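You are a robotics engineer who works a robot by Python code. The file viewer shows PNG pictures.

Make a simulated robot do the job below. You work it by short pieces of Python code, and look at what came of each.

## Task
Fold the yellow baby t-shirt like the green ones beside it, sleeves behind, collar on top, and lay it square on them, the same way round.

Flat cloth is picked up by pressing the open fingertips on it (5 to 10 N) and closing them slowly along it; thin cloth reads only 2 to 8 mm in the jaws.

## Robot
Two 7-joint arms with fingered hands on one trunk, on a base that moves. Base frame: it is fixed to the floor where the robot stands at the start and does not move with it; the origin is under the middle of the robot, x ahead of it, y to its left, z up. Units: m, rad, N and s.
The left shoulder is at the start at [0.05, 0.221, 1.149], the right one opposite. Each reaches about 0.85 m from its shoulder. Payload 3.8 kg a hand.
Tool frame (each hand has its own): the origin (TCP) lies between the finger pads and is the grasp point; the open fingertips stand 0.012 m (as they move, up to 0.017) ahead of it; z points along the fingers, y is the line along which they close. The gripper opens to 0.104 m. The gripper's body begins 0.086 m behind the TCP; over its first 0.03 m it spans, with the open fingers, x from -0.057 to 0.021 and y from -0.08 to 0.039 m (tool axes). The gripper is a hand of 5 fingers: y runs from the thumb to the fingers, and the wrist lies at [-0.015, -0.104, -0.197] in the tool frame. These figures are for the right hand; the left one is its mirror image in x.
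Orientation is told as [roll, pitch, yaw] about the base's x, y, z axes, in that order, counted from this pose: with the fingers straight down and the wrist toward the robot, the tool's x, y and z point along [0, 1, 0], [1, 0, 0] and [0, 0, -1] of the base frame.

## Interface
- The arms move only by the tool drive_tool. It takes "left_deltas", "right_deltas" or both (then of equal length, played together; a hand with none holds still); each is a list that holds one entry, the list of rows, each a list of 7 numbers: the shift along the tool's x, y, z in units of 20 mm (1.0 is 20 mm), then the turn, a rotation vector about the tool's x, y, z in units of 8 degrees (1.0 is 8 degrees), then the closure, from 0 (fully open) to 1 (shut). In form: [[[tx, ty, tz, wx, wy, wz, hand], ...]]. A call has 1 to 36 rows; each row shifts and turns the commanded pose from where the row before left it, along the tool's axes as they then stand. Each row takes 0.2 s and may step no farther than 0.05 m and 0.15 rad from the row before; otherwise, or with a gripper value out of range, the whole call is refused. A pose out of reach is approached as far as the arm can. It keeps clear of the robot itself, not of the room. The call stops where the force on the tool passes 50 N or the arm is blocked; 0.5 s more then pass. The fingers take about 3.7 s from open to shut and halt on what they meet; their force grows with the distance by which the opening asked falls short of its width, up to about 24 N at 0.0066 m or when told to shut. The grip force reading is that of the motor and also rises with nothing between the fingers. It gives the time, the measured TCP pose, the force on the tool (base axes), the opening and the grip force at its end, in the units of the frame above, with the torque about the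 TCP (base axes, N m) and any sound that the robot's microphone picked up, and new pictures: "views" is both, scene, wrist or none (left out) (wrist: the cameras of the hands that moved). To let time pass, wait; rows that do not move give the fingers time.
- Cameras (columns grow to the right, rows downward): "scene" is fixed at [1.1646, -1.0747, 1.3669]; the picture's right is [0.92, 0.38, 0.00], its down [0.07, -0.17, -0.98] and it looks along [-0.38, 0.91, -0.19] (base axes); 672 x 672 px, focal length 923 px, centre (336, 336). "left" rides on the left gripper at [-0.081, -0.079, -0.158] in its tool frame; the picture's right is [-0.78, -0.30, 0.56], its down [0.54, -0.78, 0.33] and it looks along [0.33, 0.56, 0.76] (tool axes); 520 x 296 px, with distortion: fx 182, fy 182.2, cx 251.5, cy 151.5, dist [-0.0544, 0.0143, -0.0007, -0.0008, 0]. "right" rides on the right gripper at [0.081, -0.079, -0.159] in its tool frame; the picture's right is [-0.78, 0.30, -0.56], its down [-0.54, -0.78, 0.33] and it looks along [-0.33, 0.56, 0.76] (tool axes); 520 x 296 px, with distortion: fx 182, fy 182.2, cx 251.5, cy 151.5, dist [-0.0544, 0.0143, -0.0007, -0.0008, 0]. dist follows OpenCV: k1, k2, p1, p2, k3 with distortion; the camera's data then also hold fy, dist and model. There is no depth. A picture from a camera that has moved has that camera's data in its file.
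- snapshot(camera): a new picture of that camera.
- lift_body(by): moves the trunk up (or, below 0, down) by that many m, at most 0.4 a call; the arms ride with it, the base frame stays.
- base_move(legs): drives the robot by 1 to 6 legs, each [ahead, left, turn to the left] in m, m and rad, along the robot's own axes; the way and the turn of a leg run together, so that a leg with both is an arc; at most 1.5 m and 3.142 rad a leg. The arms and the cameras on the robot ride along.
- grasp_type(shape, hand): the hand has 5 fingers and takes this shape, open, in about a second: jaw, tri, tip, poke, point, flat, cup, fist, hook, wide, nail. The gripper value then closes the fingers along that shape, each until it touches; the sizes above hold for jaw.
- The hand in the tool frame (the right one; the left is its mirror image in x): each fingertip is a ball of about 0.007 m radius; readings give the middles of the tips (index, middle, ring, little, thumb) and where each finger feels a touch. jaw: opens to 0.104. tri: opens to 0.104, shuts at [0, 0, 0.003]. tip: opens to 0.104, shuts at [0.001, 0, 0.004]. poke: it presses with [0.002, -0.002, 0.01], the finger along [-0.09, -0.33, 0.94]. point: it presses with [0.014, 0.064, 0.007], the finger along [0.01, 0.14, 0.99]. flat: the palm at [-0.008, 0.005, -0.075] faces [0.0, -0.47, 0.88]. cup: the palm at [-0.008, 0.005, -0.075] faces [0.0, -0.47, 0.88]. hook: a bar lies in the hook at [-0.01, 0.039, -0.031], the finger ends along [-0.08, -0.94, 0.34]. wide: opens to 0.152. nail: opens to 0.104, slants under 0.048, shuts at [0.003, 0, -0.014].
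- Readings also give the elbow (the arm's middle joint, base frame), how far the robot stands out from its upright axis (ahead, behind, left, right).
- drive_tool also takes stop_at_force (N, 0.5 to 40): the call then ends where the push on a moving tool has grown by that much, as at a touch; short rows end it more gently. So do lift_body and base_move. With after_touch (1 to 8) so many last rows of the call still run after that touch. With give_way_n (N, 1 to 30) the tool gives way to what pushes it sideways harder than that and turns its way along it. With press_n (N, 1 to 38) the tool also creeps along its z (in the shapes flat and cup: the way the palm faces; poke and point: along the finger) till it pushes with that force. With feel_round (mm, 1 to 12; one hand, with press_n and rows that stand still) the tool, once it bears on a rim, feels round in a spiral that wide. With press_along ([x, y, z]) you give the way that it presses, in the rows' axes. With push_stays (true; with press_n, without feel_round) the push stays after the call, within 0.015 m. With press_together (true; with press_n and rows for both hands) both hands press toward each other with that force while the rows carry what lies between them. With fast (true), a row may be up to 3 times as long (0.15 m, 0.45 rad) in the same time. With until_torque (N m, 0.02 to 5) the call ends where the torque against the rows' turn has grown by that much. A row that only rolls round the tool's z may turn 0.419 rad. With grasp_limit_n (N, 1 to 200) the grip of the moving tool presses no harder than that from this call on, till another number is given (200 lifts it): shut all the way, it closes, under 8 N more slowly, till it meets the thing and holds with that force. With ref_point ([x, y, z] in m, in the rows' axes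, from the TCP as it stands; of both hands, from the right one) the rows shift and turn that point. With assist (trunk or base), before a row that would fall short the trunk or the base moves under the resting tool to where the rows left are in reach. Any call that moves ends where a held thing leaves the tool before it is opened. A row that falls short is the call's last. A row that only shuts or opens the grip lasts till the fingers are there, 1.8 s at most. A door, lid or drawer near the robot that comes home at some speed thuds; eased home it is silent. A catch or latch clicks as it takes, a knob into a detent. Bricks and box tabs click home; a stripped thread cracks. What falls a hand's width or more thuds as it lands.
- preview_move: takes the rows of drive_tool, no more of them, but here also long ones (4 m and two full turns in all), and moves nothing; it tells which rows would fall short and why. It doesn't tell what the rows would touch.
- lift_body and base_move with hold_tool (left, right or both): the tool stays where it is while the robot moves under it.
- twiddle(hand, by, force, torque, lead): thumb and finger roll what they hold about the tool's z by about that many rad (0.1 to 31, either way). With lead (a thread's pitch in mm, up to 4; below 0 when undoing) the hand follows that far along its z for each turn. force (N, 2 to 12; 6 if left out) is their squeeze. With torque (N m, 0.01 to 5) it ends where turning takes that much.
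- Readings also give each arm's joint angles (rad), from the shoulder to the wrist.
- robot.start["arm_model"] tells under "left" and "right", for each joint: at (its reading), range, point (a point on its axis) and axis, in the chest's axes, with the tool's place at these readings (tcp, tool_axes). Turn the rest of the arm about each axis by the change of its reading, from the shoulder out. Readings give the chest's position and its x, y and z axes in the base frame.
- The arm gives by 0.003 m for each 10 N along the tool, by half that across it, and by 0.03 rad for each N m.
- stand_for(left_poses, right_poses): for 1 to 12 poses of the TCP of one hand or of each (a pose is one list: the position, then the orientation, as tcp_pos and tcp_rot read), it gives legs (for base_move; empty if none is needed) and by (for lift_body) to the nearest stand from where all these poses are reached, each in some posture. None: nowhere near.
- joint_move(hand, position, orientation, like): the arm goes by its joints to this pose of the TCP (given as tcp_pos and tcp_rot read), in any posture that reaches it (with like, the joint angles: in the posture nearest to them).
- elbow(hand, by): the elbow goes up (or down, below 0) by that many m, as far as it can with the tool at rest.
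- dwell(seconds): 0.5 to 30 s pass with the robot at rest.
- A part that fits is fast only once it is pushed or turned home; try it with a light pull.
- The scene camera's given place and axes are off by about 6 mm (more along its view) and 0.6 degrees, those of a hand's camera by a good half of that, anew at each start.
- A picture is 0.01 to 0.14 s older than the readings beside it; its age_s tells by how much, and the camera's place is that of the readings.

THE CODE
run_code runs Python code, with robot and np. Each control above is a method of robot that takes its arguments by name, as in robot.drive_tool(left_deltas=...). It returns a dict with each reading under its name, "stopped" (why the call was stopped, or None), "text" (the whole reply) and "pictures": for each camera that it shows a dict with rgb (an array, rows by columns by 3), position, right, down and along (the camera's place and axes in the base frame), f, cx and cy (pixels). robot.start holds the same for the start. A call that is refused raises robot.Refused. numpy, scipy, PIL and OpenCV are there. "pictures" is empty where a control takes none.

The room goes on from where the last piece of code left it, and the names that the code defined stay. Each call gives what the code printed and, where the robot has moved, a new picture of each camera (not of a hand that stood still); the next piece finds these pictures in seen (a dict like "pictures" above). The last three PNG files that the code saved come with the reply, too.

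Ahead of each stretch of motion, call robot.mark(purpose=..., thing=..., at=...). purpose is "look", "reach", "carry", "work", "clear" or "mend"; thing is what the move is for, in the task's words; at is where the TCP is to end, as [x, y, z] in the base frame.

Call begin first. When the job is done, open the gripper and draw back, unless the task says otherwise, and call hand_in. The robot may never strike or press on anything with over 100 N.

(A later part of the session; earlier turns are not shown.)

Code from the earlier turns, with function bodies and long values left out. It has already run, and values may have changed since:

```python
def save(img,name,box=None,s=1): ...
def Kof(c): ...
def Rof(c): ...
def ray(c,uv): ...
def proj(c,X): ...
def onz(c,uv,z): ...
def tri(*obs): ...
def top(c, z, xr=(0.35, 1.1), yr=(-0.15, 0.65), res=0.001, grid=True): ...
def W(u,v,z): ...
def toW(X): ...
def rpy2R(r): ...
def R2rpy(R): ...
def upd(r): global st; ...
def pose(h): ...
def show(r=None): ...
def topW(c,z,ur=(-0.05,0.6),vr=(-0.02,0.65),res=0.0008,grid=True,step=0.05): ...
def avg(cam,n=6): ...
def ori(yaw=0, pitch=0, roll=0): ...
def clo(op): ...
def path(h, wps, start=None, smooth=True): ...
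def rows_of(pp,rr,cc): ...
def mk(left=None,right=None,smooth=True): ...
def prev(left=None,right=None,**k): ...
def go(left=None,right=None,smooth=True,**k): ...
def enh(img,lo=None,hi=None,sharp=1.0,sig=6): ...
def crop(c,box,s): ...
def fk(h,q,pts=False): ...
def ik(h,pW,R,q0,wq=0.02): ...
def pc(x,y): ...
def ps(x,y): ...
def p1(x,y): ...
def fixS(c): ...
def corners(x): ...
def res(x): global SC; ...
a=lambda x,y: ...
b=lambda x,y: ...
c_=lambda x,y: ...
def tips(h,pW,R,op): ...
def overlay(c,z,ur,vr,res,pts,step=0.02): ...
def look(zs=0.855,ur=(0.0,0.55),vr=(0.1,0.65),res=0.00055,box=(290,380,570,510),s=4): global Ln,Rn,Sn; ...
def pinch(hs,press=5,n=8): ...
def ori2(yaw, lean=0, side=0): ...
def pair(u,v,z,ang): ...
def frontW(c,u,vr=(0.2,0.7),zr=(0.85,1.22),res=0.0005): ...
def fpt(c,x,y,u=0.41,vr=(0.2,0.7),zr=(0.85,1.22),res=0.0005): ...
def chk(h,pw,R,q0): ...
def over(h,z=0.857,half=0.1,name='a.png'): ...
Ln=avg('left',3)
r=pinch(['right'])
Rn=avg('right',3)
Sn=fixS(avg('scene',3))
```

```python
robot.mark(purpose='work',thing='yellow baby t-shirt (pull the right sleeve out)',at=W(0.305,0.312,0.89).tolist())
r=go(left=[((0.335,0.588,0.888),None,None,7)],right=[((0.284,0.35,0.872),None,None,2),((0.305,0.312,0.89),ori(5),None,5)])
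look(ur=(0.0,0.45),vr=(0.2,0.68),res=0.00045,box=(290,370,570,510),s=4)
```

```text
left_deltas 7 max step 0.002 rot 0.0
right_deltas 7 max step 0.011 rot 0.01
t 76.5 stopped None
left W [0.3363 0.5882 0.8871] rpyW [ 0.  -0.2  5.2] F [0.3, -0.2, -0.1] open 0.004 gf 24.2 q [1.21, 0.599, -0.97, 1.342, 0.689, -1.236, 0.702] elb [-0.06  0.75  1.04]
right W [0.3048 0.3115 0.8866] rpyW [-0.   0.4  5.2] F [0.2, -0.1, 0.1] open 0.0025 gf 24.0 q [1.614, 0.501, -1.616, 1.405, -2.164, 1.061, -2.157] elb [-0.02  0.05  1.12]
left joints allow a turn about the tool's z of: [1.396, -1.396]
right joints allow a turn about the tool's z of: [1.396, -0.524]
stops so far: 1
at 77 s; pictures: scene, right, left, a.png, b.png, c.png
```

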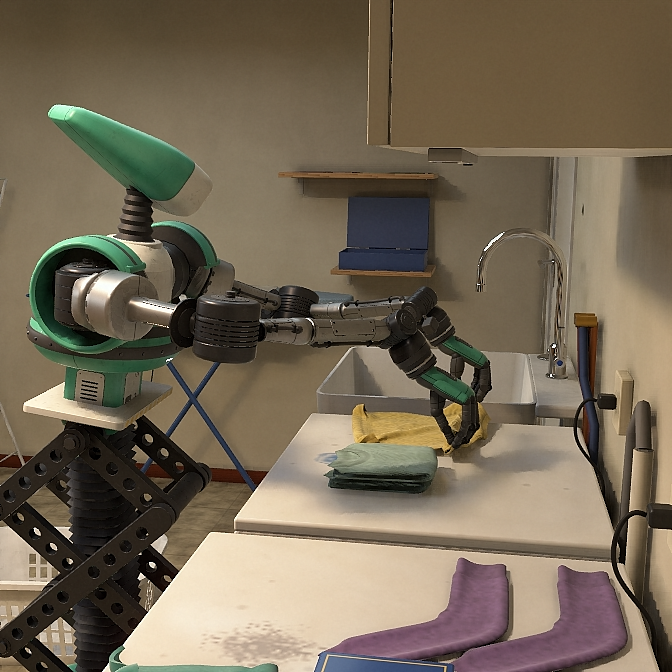

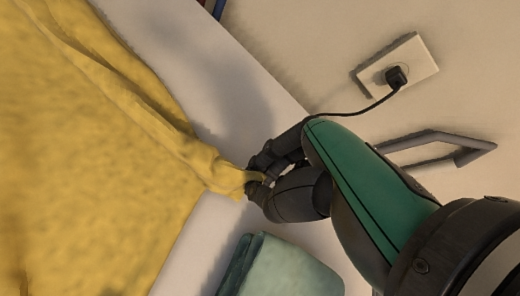

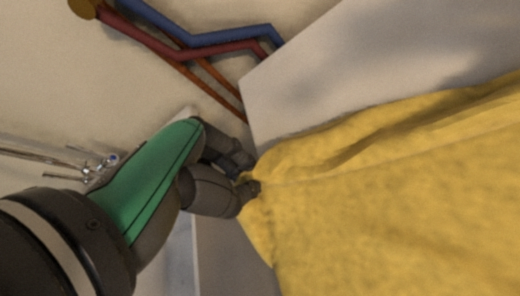

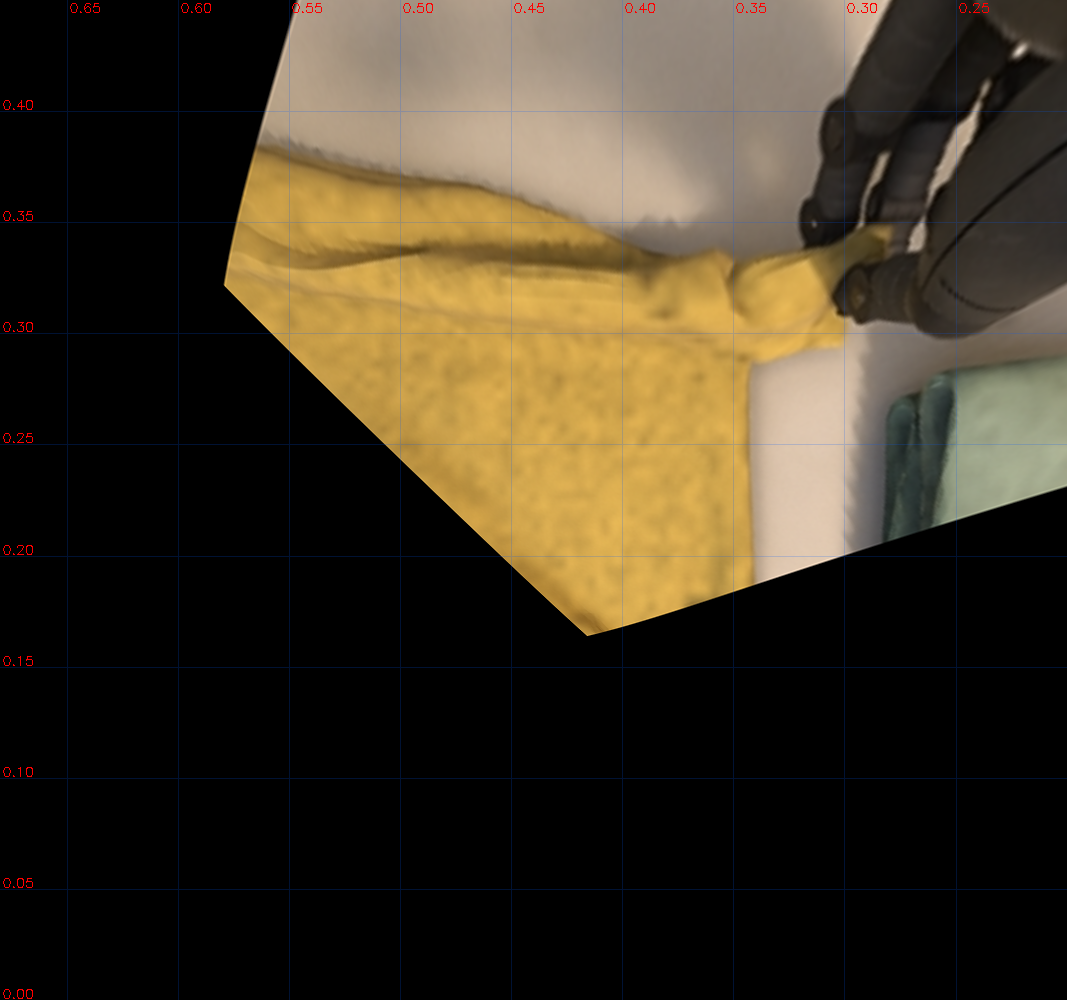

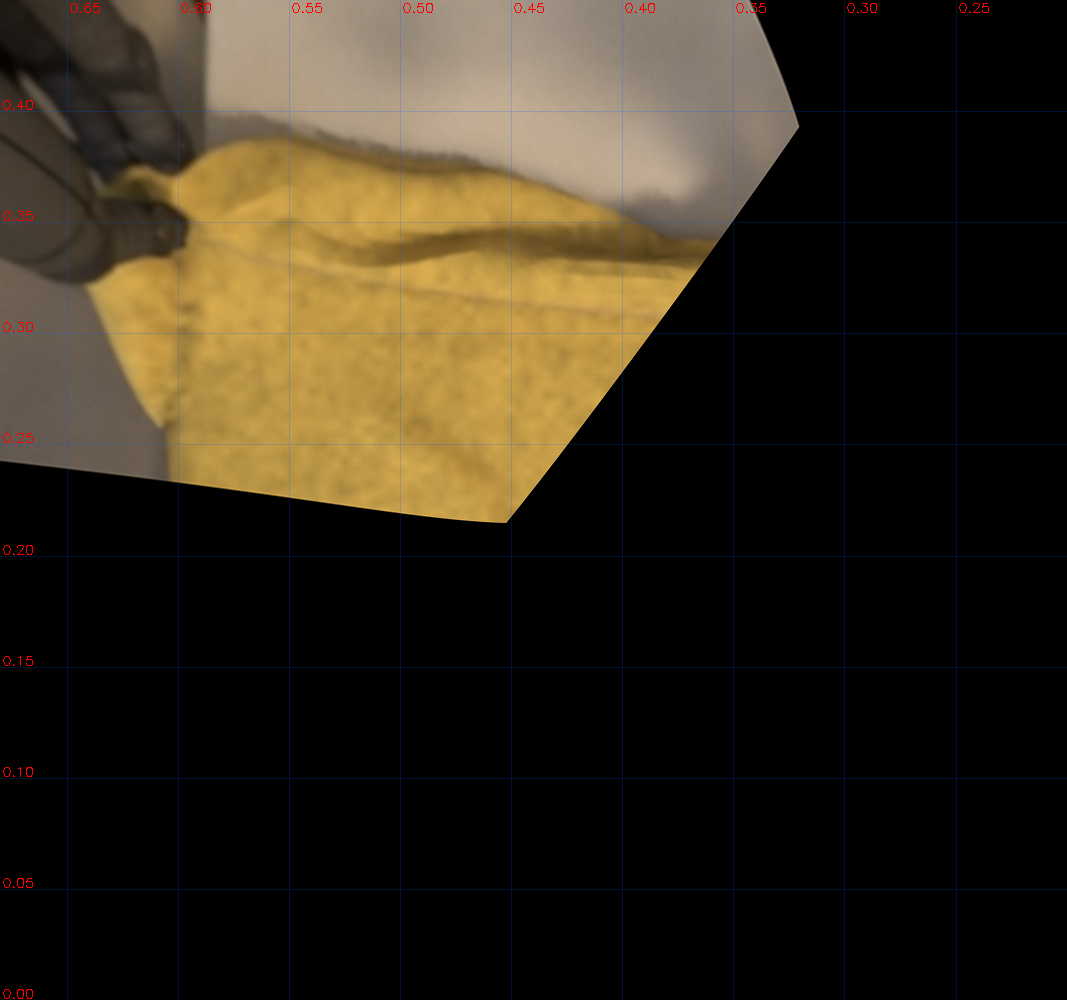

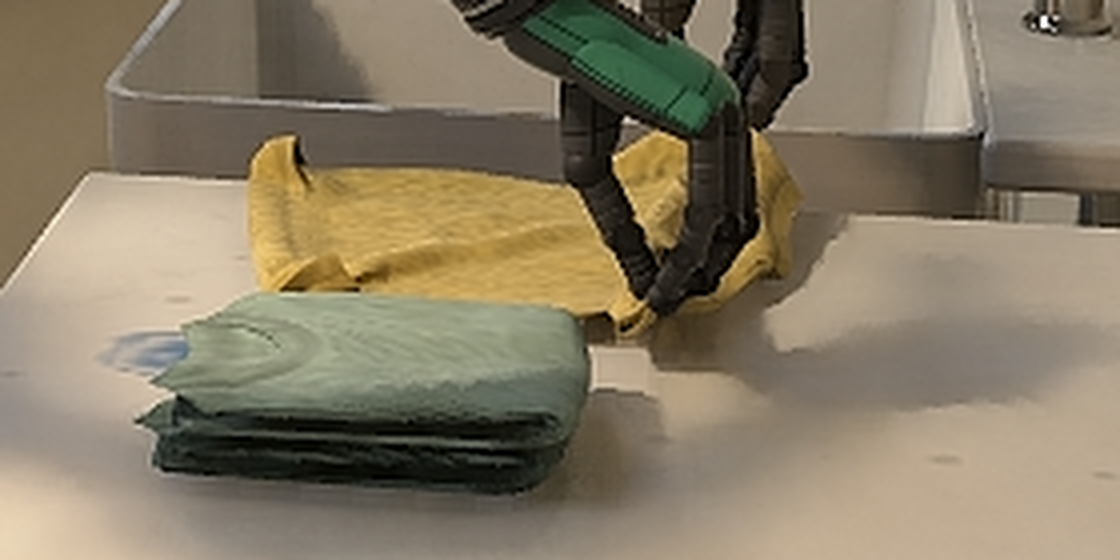

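```python
save(crop(Rn,(60,0,280,230),4.5),'a.png');save(crop(Ln,(230,60,520,296),3.6),'b.png');save(crop(Sn,(400,385,510,470),9),'c.png')
```

```text
at 77 s; pictures: a.png, b.png, c.png
```

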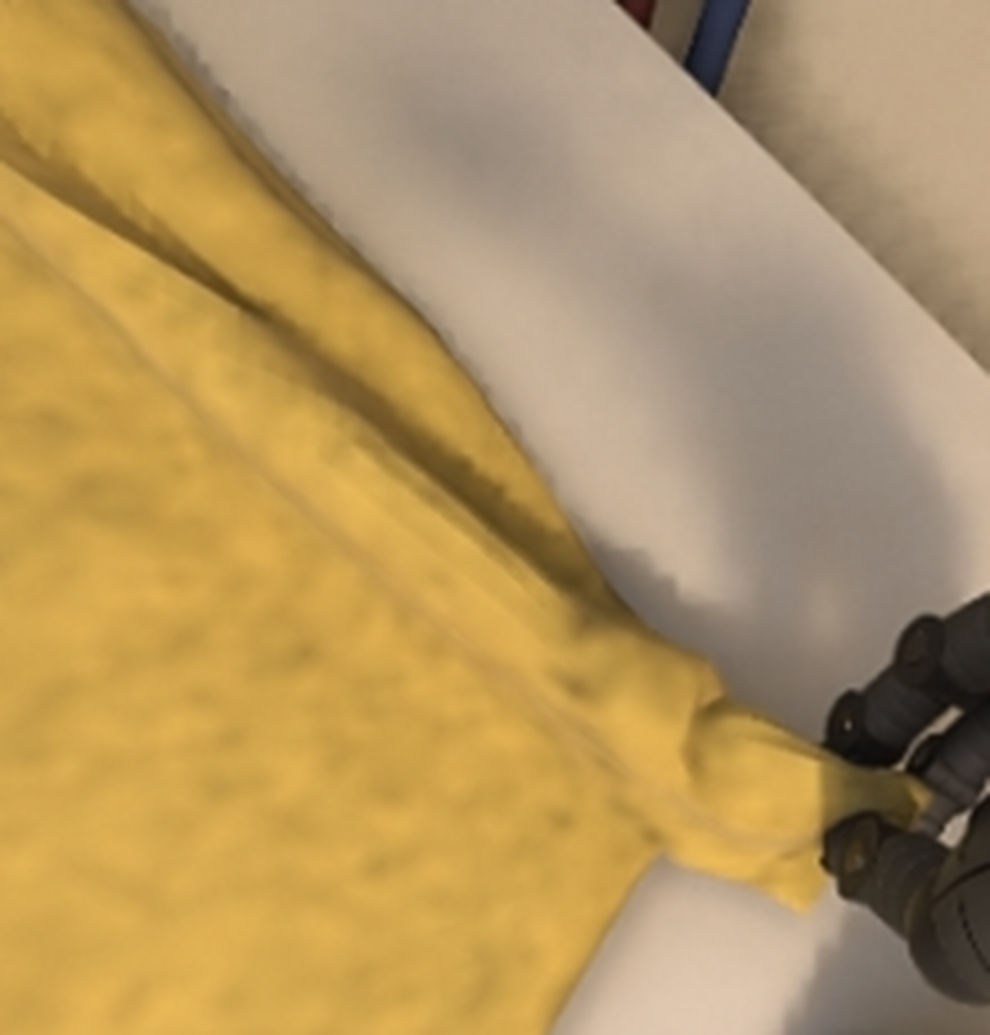

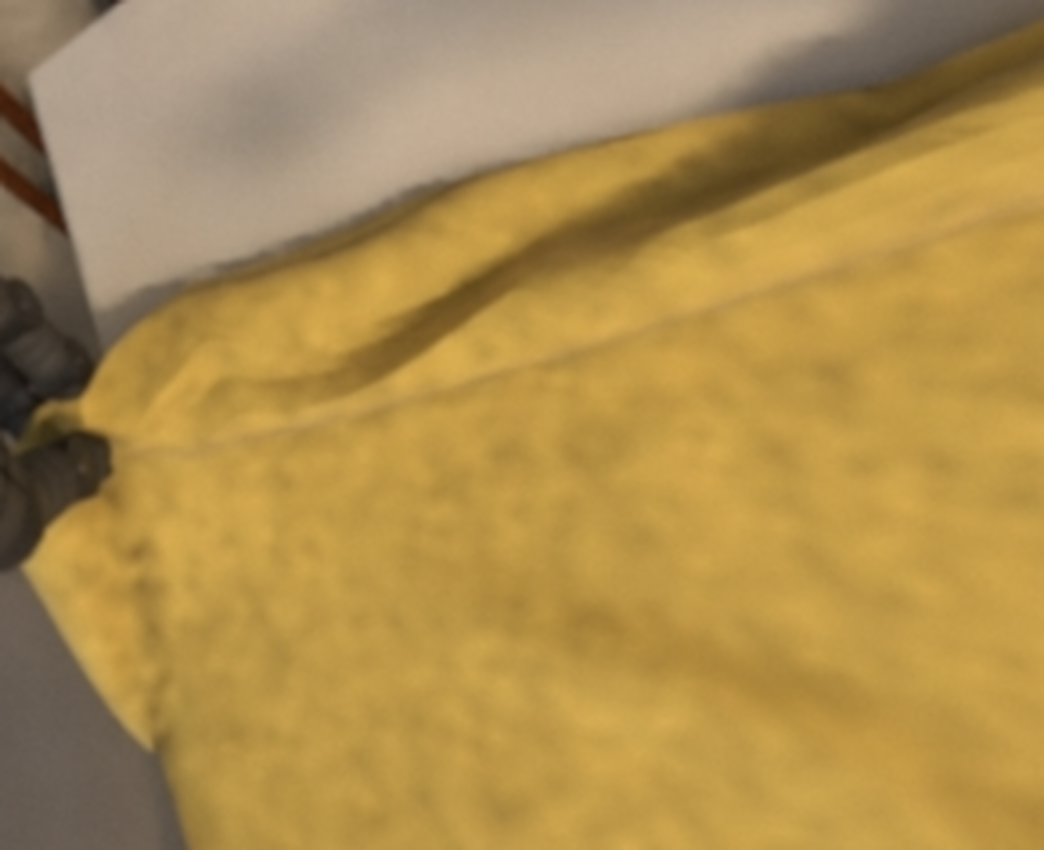

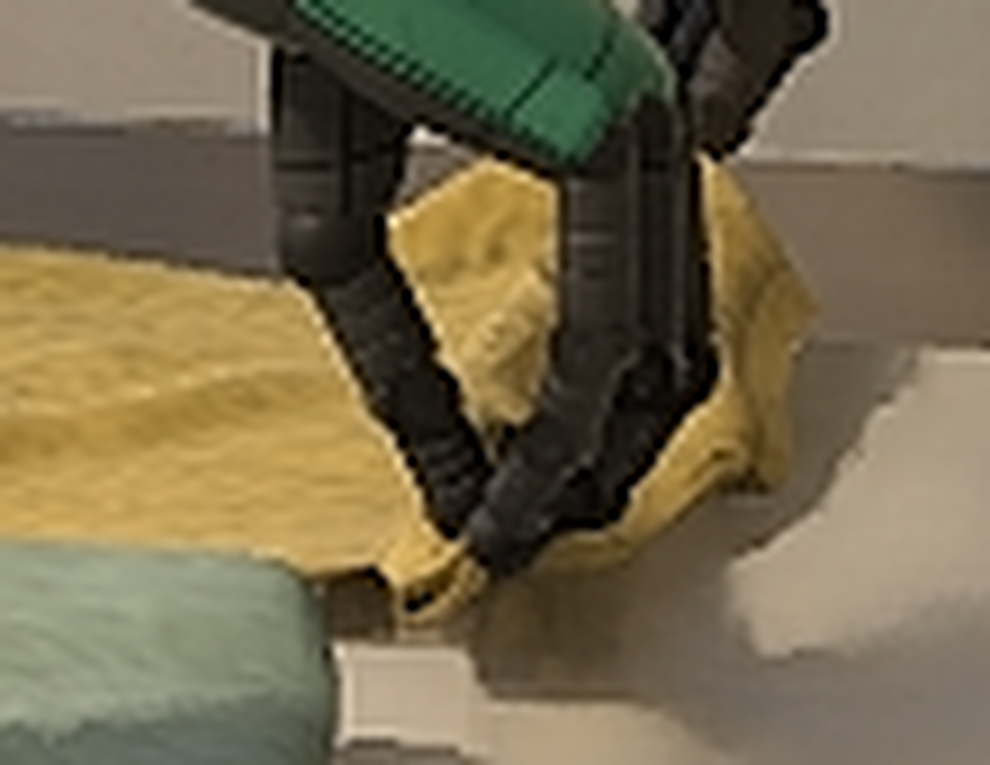

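```python
robot.mark(purpose='reach',thing='yellow baby t-shirt (right shoulder)',at=W(0.325,0.39,0.86).tolist())
r=go(left=[((0.338,0.584,0.872),None,None,4)],
     right=[((0.268,0.326,0.876),None,None,4),((0.266,0.328,0.878),None,clo(0.028),4),((0.27,0.335,0.915),None,clo(0.036),3),((0.315,0.375,0.925),ori(-5),None,3)])
look(ur=(0.0,0.45),vr=(0.2,0.68),res=0.00045,box=(380,385,520,480),s=7)
Rn=over('right',name='b.png')
```

```text
left_deltas 14 max step 0.004 rot 0.0
right_deltas 14 max step 0.027 rot 0.059
t 81.2 stopped None
left W [0.3376 0.5836 0.873 ] rpyW [ 0.  -0.2  5.2] F [0.4, 0.0, -0.1] open 0.004 gf 23.9 q [1.192, 0.581, -0.979, 1.323, 0.67, -1.21, 0.71] elb [-0.06  0.74  1.04]
right W [0.3145 0.3748 0.9251] rpyW [ 0.  -0.2 -4.9] F [0.5, -0.6, 0.3] open 0.0352 gf 0.1 q [1.672, 0.265, -1.59, 1.239, -2.189, 1.237, -1.967] elb [-0.    0.12  1.14]
left joints allow a turn about the tool's z of: [1.222, -1.396]
right joints allow a turn about the tool's z of: [0.873, -0.698]
stops so far: 1
right tips [[0.34, 0.378, 0.922], [0.338, 0.362, 0.921], [0.337, 0.346, 0.925], [0.339, 0.329, 0.937], [0.289, 0.377, 0.921]]
at 81 s; pictures: scene, right, left, a.png, c.png, b.png
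```

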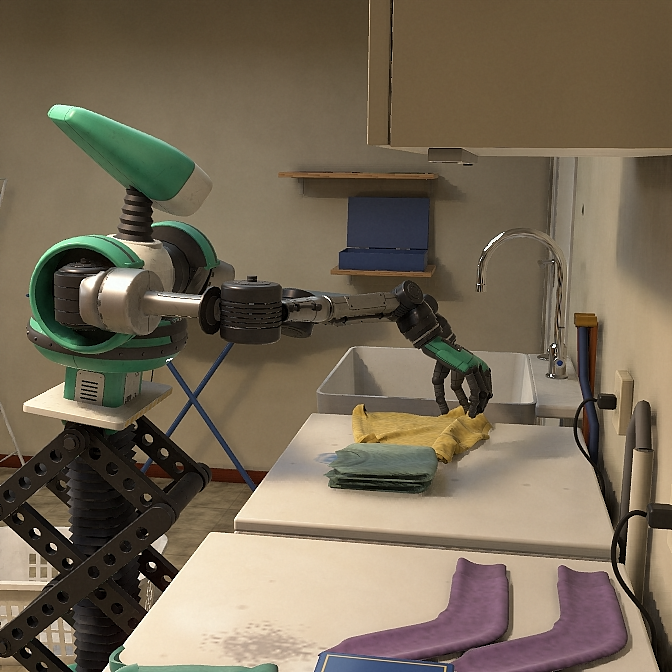

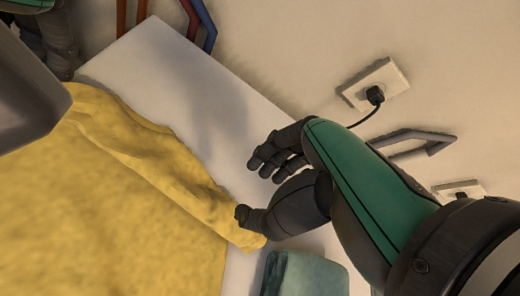

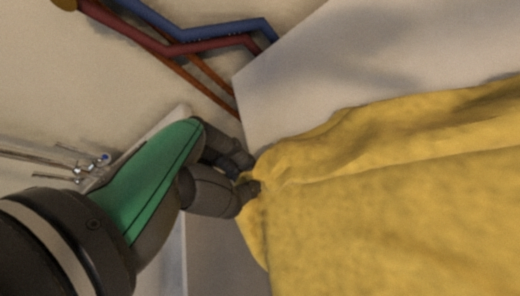

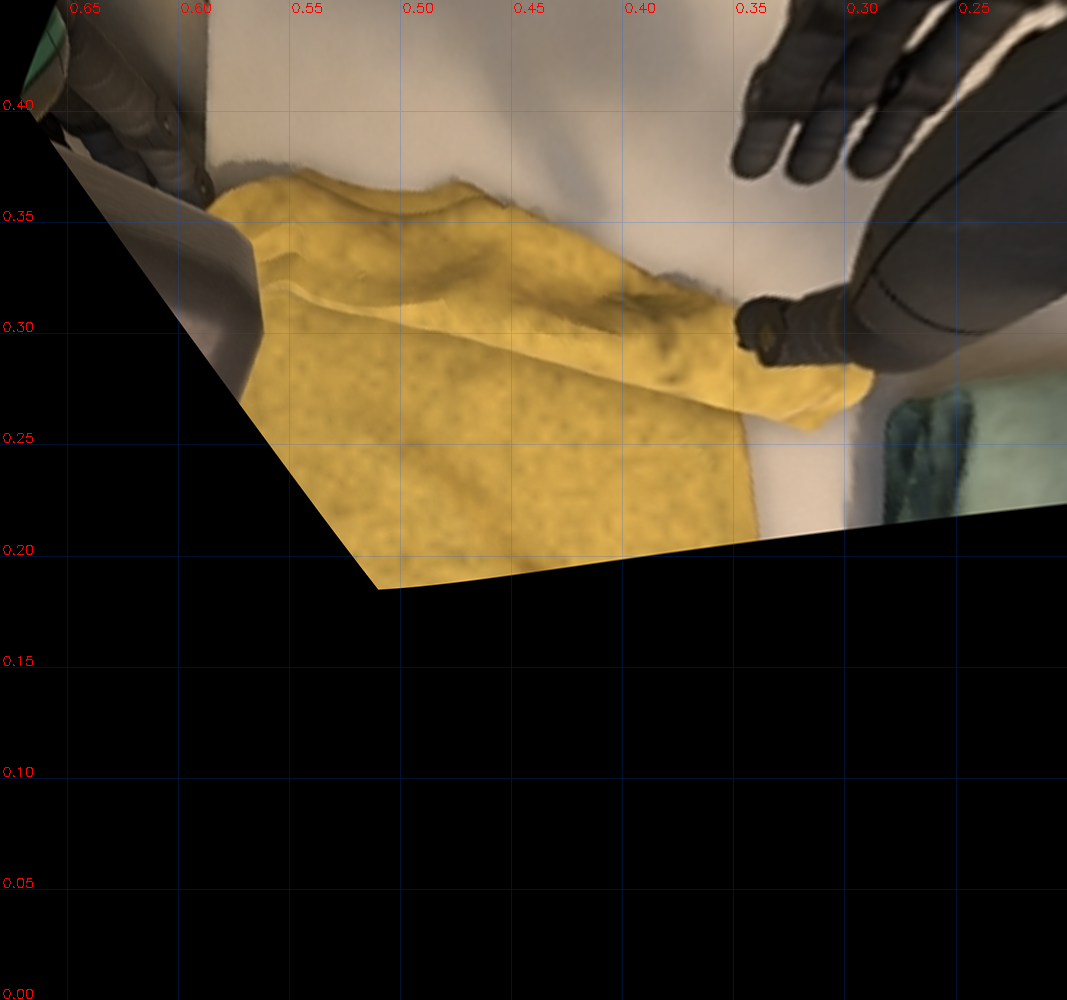

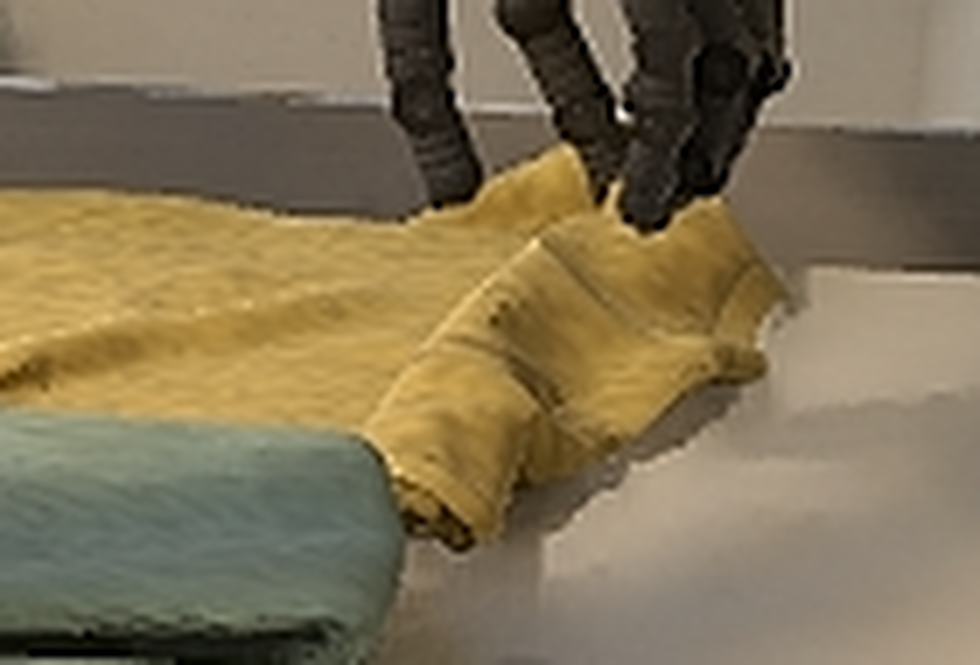

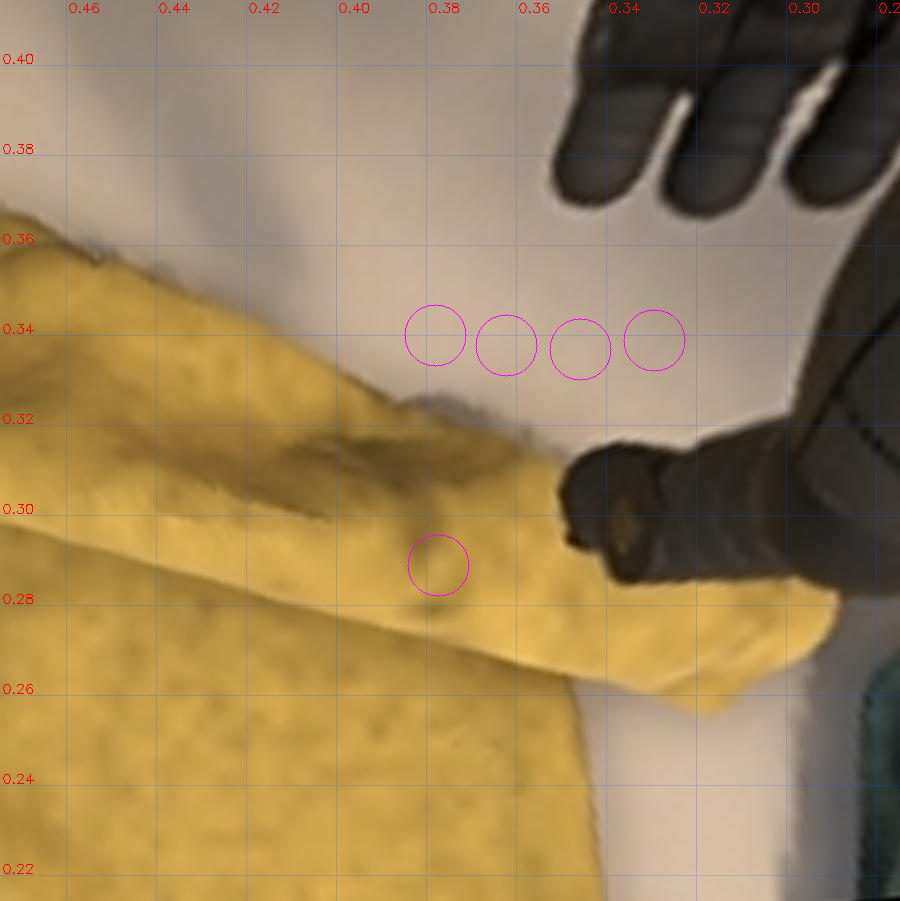

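```python
Lw=[((0.338,0.586,0.876),ori2(-3,0,-22),None,5)]
Rw=[((0.331,0.402,0.885),ori(2),clo(0.024),5)]
r=prev(Lw+[(None,None,None,2)],Rw+[((0.331,0.402,0.857),None,None,2)])
if 'every row is in reach' in r['text']:
    r=go(Lw,Rw)
    Rn=over('right',name='a.png',half=0.08);Sn=fixS(avg('scene',2));save(crop(Sn,(400,385,520,480),8),'b.png')
```

```text
left_deltas 7 max step 0.001 rot 0.082
right_deltas 7 max step 0.015 rot 0.024
every row is in reach
left fingertips at the last pose, as now bent (base frame): [[0.758, 0.719, 0.875], [0.751, 0.735, 0.87], [0.746, 0.75, 0.866], [0.744, 0.77, 0.871], [0.744, 0.723, 0.876]]
right fingertips at the last pose, as now bent (base frame): [[0.804, 0.557, 0.852], [0.808, 0.54, 0.852], [0.812, 0.525, 0.856], [0.819, 0.51, 0.868], [0.756, 0.538, 0.853]]
left_deltas 5 max step 0.001 rot 0.082
right_deltas 5 max step 0.01 rot 0.024
t 82.9 stopped None
left W [0.3383 0.5863 0.876 ] rpyW [-22.2  -1.   -2.8] F [0.4, 0.1, -0.1] open 0.004 gf 23.6 q [1.066, 0.658, -0.777, 1.251, 1.112, -0.976, 0.396] elb [-0.08  0.77  1.02]
right W [0.3316 0.4022 0.885 ] rpyW [-0.1  0.   2. ] F [0.1, -0.3, 0.0] open 0.0236 gf 0.0 q [1.606, 0.159, -1.609, 1.056, -2.18, 1.086, -2.112] elb [0.   0.15 1.12]
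left joints allow a turn about the tool's z of: [1.047, -1.571]
right joints allow a turn about the tool's z of: [0.698, -0.524]
stops so far: 1
right tips [[0.351, 0.408, 0.882], [0.351, 0.392, 0.881], [0.352, 0.376, 0.886], [0.354, 0.362, 0.897], [0.311, 0.401, 0.882]]
at 83 s; pictures: scene, right, left, a.png, b.png
```

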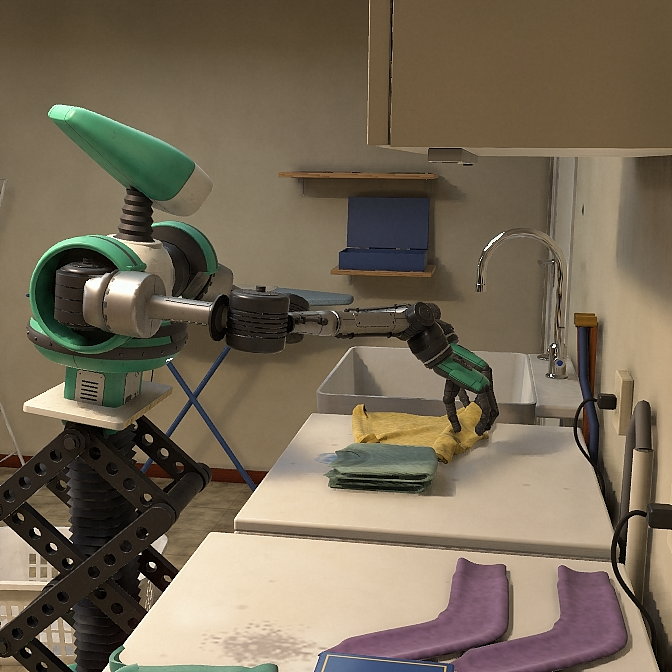

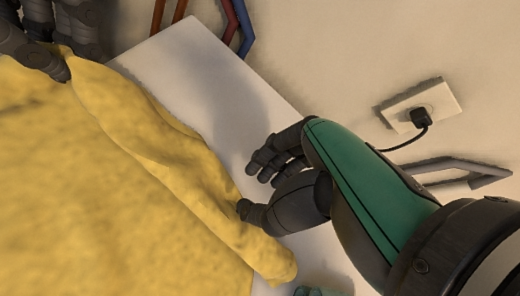

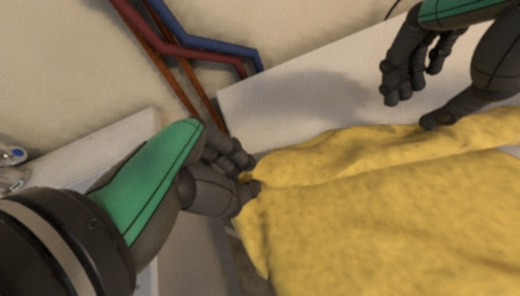

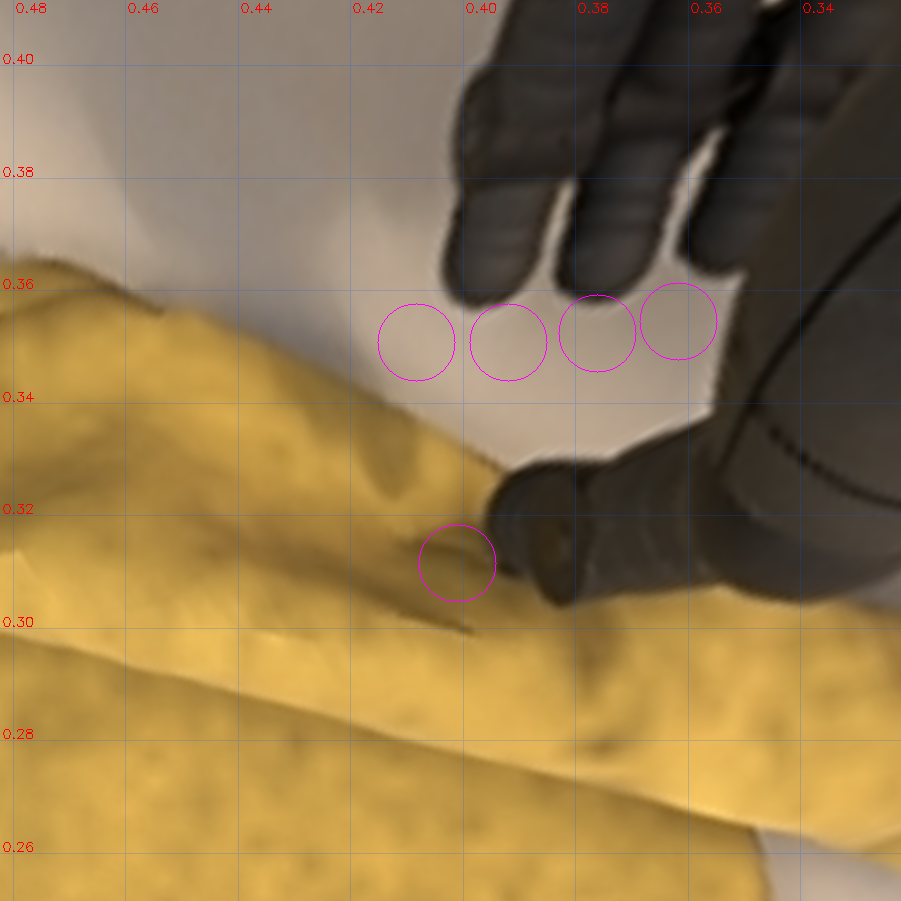

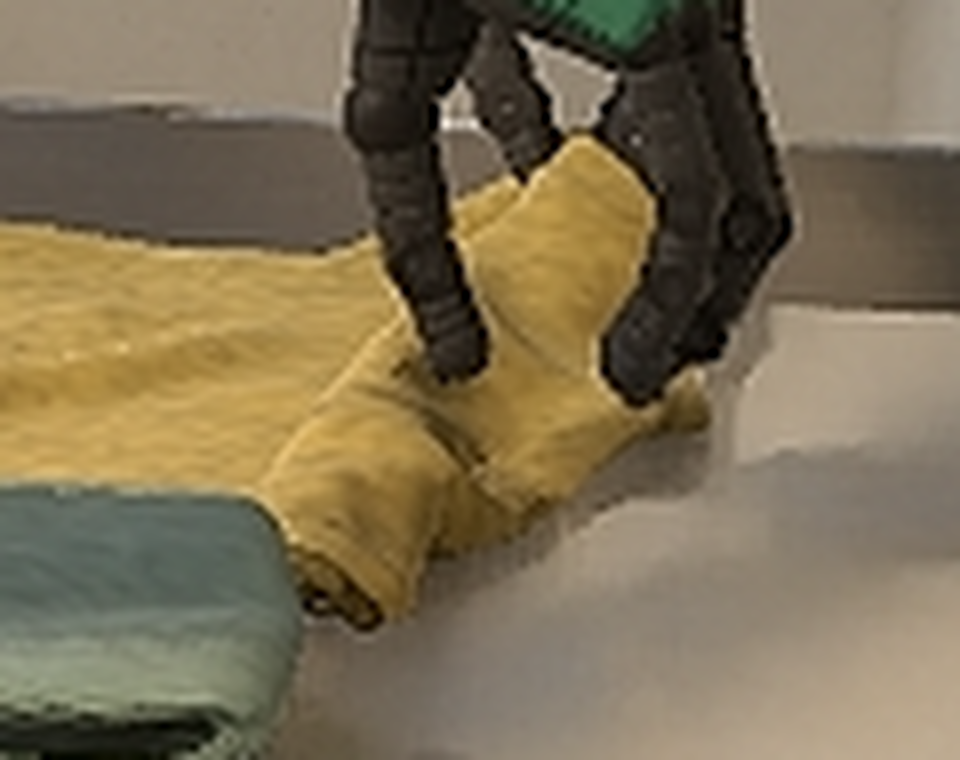

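```python
r=go(right=[((0.3315,0.409,0.868),None,None,2),((0.3315,0.409,0.848),None,None,3)],stop_at_force=3.5)
r=pinch(['right'],n=6)
print(r['right_fingertips'])
Rn=avg('right',3);Sn=fixS(avg('scene',3));Ln=avg('left',3)
save(crop(Rn,(150,90,330,270),5),'a.png');save(crop(Sn,(400,385,520,480),8),'b.png');save(crop(Ln,(330,60,520,200),5),'c.png')
```

```text
right_deltas 5 max step 0.01 rot 0.0
t 85.2 stopped stopped in row 5 (right hand): the force on the tool changed by as much as was asked; the commanded pose now lies on the row's line, as far along as the tool got
left W [0.3381 0.5864 0.8759] rpyW [-22.2  -1.   -2.6] F [0.3, -0.2, -0.2] open 0.004 gf 24.1 q [1.066, 0.658, -0.777, 1.251, 1.11, -0.976, 0.396] elb [-0.08  0.77  1.02]
right W [0.3313 0.4098 0.8578] rpyW [0. 0. 2.] F [0.3, 0.4, 1.5] open 0.0241 gf 0.1 q [1.566, 0.12, -1.632, 1.004, -2.204, 1.042, -2.094] elb [0.   0.16 1.1 ]
right joints allow a turn about the tool's z of: [0.698, -0.524]
stops so far: 1
stopped in row 5 (right hand): the force on the tool changed by as much as was asked; the commanded pose now lies on the row's line, as far along as the tool got
right_deltas 9 max step 0.0 rot 0.0
t 88.7 stopped None
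left W [0.3379 0.5867 0.8765] rpyW [-22.1  -1.1  -2.6] F [0.4, 0.0, -0.3] open 0.004 gf 24.2 q [1.066, 0.658, -0.777, 1.251, 1.11, -0.976, 0.396] elb [-0.08  0.77  1.02]
right W [0.3314 0.4101 0.8546] rpyW [ 0.1 -0.3  2.1] F [0.0, 0.2, 6.0] open 0.005 gf 24.1 q [1.56, 0.119, -1.635, 0.998, -2.211, 1.031, -2.089] elb [0.   0.16 1.1 ]
left_mean force: [0.35, -0.02, -0.22]
right_mean force: [0.54, -0.07, 4.07]
right joints allow a turn about the tool's z of: [0.698, -0.524]
stops so far: 1
[[0.0056, 0.008, 0.0028], [-0.0109, 0.0057, 0.0022], [-0.0269, 0.0058, 0.0004], [-0.0436, 0.007, -0.0117], [-0.0012, 0.0027, -0.0015]]
at 89 s; pictures: scene, right, a.png, b.png, c.png
```

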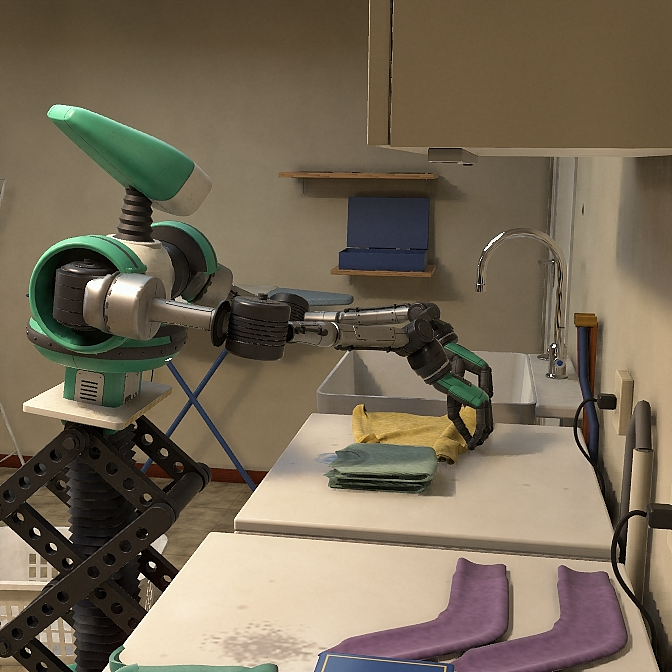

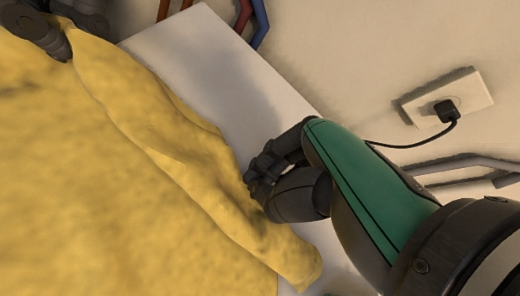

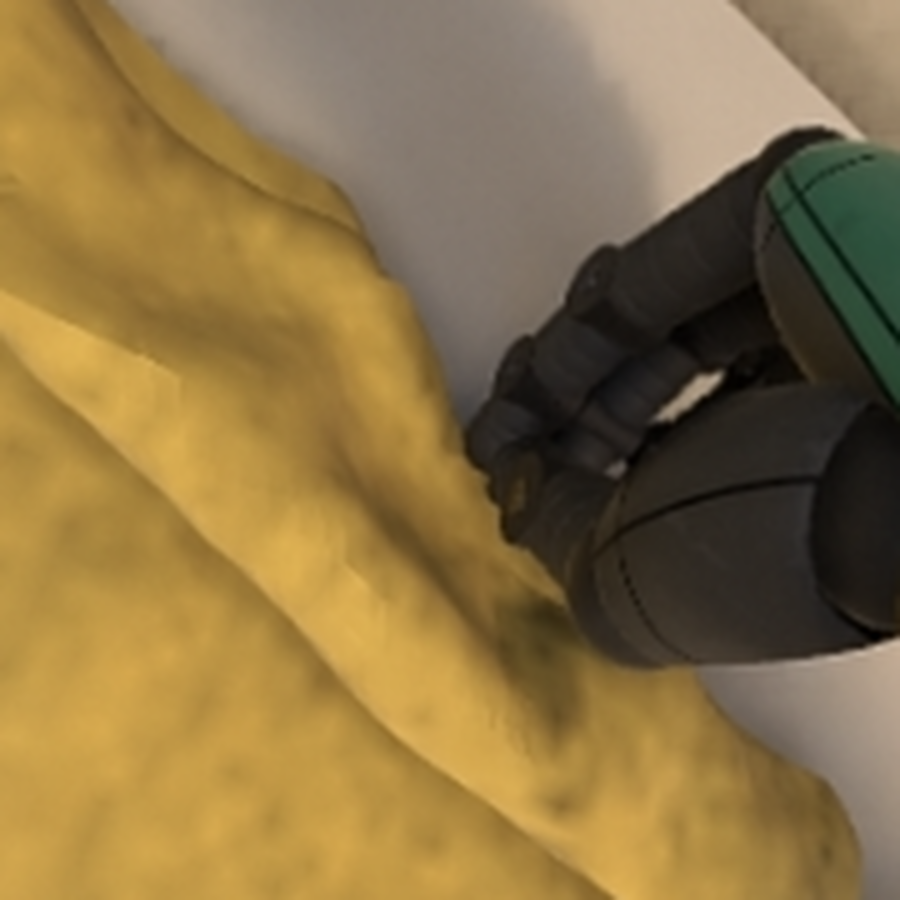

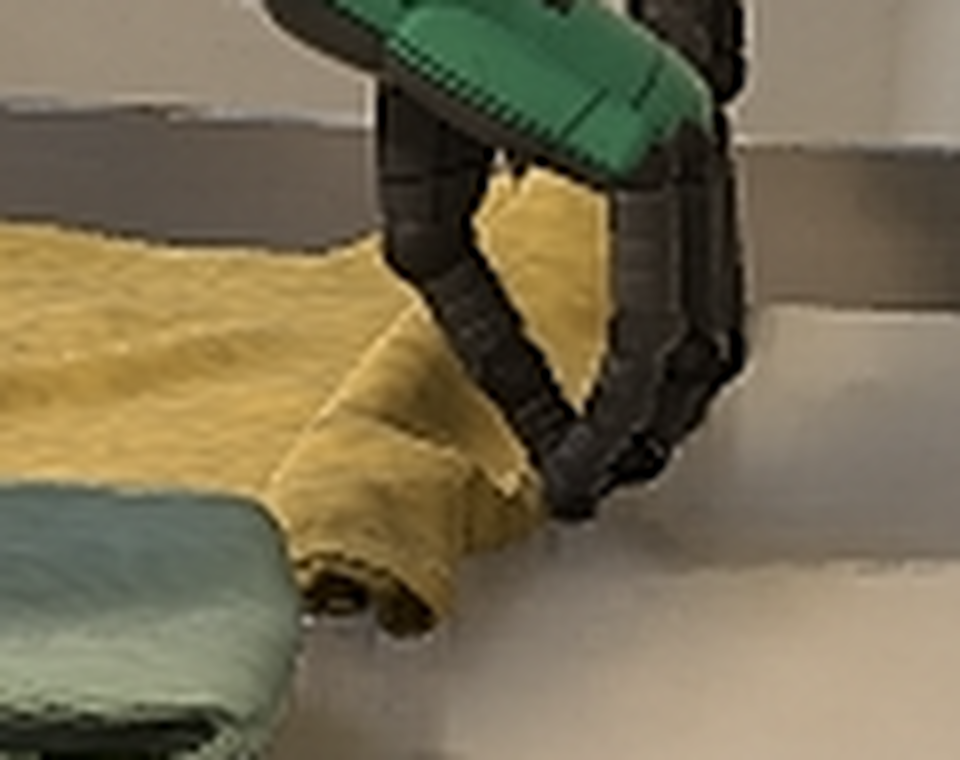

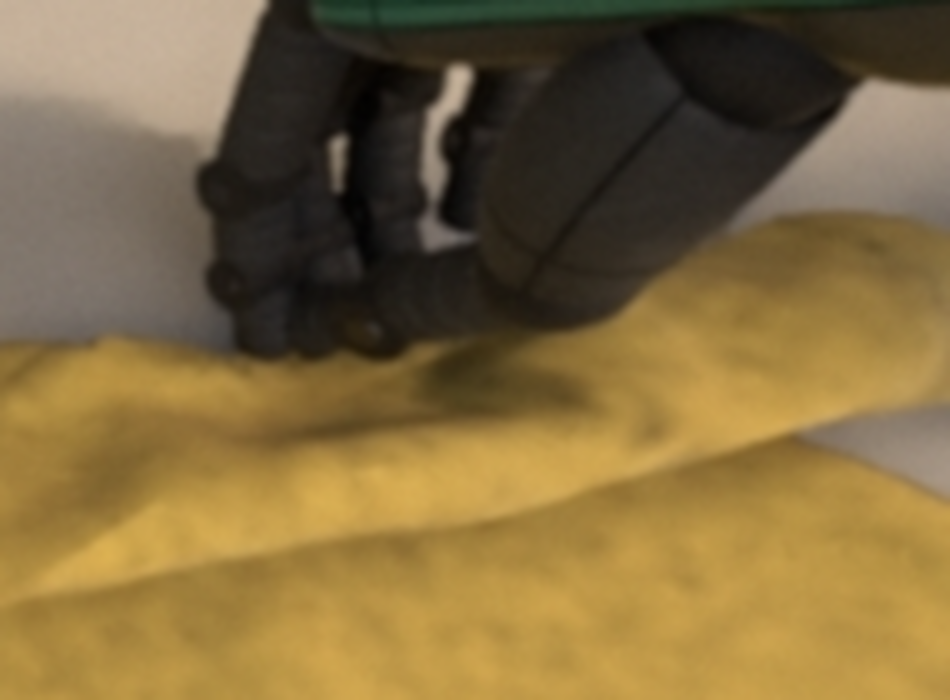

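```python
robot.mark(purpose='mend',thing='yellow baby t-shirt (right shoulder)',at=W(0.3215,0.412,0.857).tolist())
r=go(right=[((0.331,0.41,0.874),None,clo(0.01),2),((0.3225,0.412,0.882),ori2(0,3),clo(0.031),4),((0.3215,0.412,0.872),None,None,1)])
Rn=over('right',name='c.png',half=0.08)
r=go(right=[((0.3215,0.412,0.848),None,None,3)],stop_at_force=3.5)
r=go(right=[(None,None,None,3),(None,None,1.0,8),(None,None,1.0,2)],press_n=7)
print(r['right_fingertips'])
Rn=avg('right',3);Sn=fixS(avg('scene',3))
save(crop(Rn,(150,90,330,270),5),'a.png');save(crop(Sn,(400,385,520,480),8),'b.png')
```

```text
right_deltas 7 max step 0.012 rot 0.015
t 90.6 stopped None
left W [0.3385 0.5866 0.8758] rpyW [-22.2  -1.   -2.6] F [0.4, -0.1, -0.2] open 0.004 gf 24.0 q [1.066, 0.658, -0.777, 1.251, 1.11, -0.976, 0.396] elb [-0.08  0.77  1.02]
right W [0.3217 0.4114 0.869 ] rpyW [-0.  -2.6 -0.3] F [0.4, 0.2, 0.4] open 0.0298 gf 0.1 q [1.59, 0.161, -1.655, 1.127, -2.276, 1.091, -1.955] elb [0.   0.15 1.11]
right joints allow a turn about the tool's z of: [0.873, -0.698]
stops so far: 1
right tips [[0.343, 0.417, 0.866], [0.344, 0.4, 0.866], [0.344, 0.384, 0.87], [0.346, 0.368, 0.882], [0.299, 0.412, 0.865]]
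right_deltas 3 max step 0.007 rot 0.0
t 92.0 stopped stopped in row 3 (right hand): the force on the tool changed by as much as was asked; the commanded pose now lies on the row's line, as far along as the tool got
left W [0.3382 0.5864 0.8759] rpyW [-22.2  -1.   -2.6] F [0.3, 0.2, -0.1] open 0.004 gf 23.8 q [1.066, 0.658, -0.777, 1.251, 1.11, -0.976, 0.396] elb [-0.08  0.77  1.02]
right W [0.322  0.4119 0.8616] rpyW [ 0.1 -2.5 -0.3] F [0.3, -0.4, 2.3] open 0.0307 gf 0.0 q [1.578, 0.155, -1.66, 1.114, -2.281, 1.077, -1.953] elb [0.   0.15 1.11]
right joints allow a turn about the tool's z of: [0.873, -0.698]
stops so far: 1
stopped in row 3 (right hand): the force on the tool changed by as much as was asked; the commanded pose now lies on the row's line, as far along as the tool got
right_deltas 13 max step 0.0 rot 0.0
t 95.4 stopped stopped in row 11 (right hand): the held thing left the tool; the commanded pose is now the measured one
left W [0.3382 0.5865 0.8761] rpyW [-22.2  -1.   -2.6] F [0.4, 0.1, -0.2] open 0.004 gf 23.9 q [1.066, 0.658, -0.777, 1.251, 1.11, -0.976, 0.396] elb [-0.08  0.77  1.02]
right W [0.3231 0.4125 0.8563] rpyW [ 0.2 -3.2 -0.3] F [0.5, -0.2, 4.6] open 0.0 gf 0.1 q [1.571, 0.152, -1.669, 1.11, -2.299, 1.063, -1.937] elb [0.   0.15 1.1 ]
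left_mean force: [0.34, -0.03, -0.14]
right_mean force: [0.42, -0.26, 4.7]
right joints allow a turn about the tool's z of: [0.873, -0.698]
stops so far: 1
stopped in row 11 (right hand): the held thing left the tool; the commanded pose is now the measured one
[[0.0062, 0.0085, 0.0037], [-0.0109, 0.0073, 0.0036], [-0.0262, 0.0031, 0.0], [-0.0427, 0.0048, -0.0121], [-0.0003, -0.0029, 0.0016]]
at 96 s; pictures: scene, right, c.png, a.png, b.png
```

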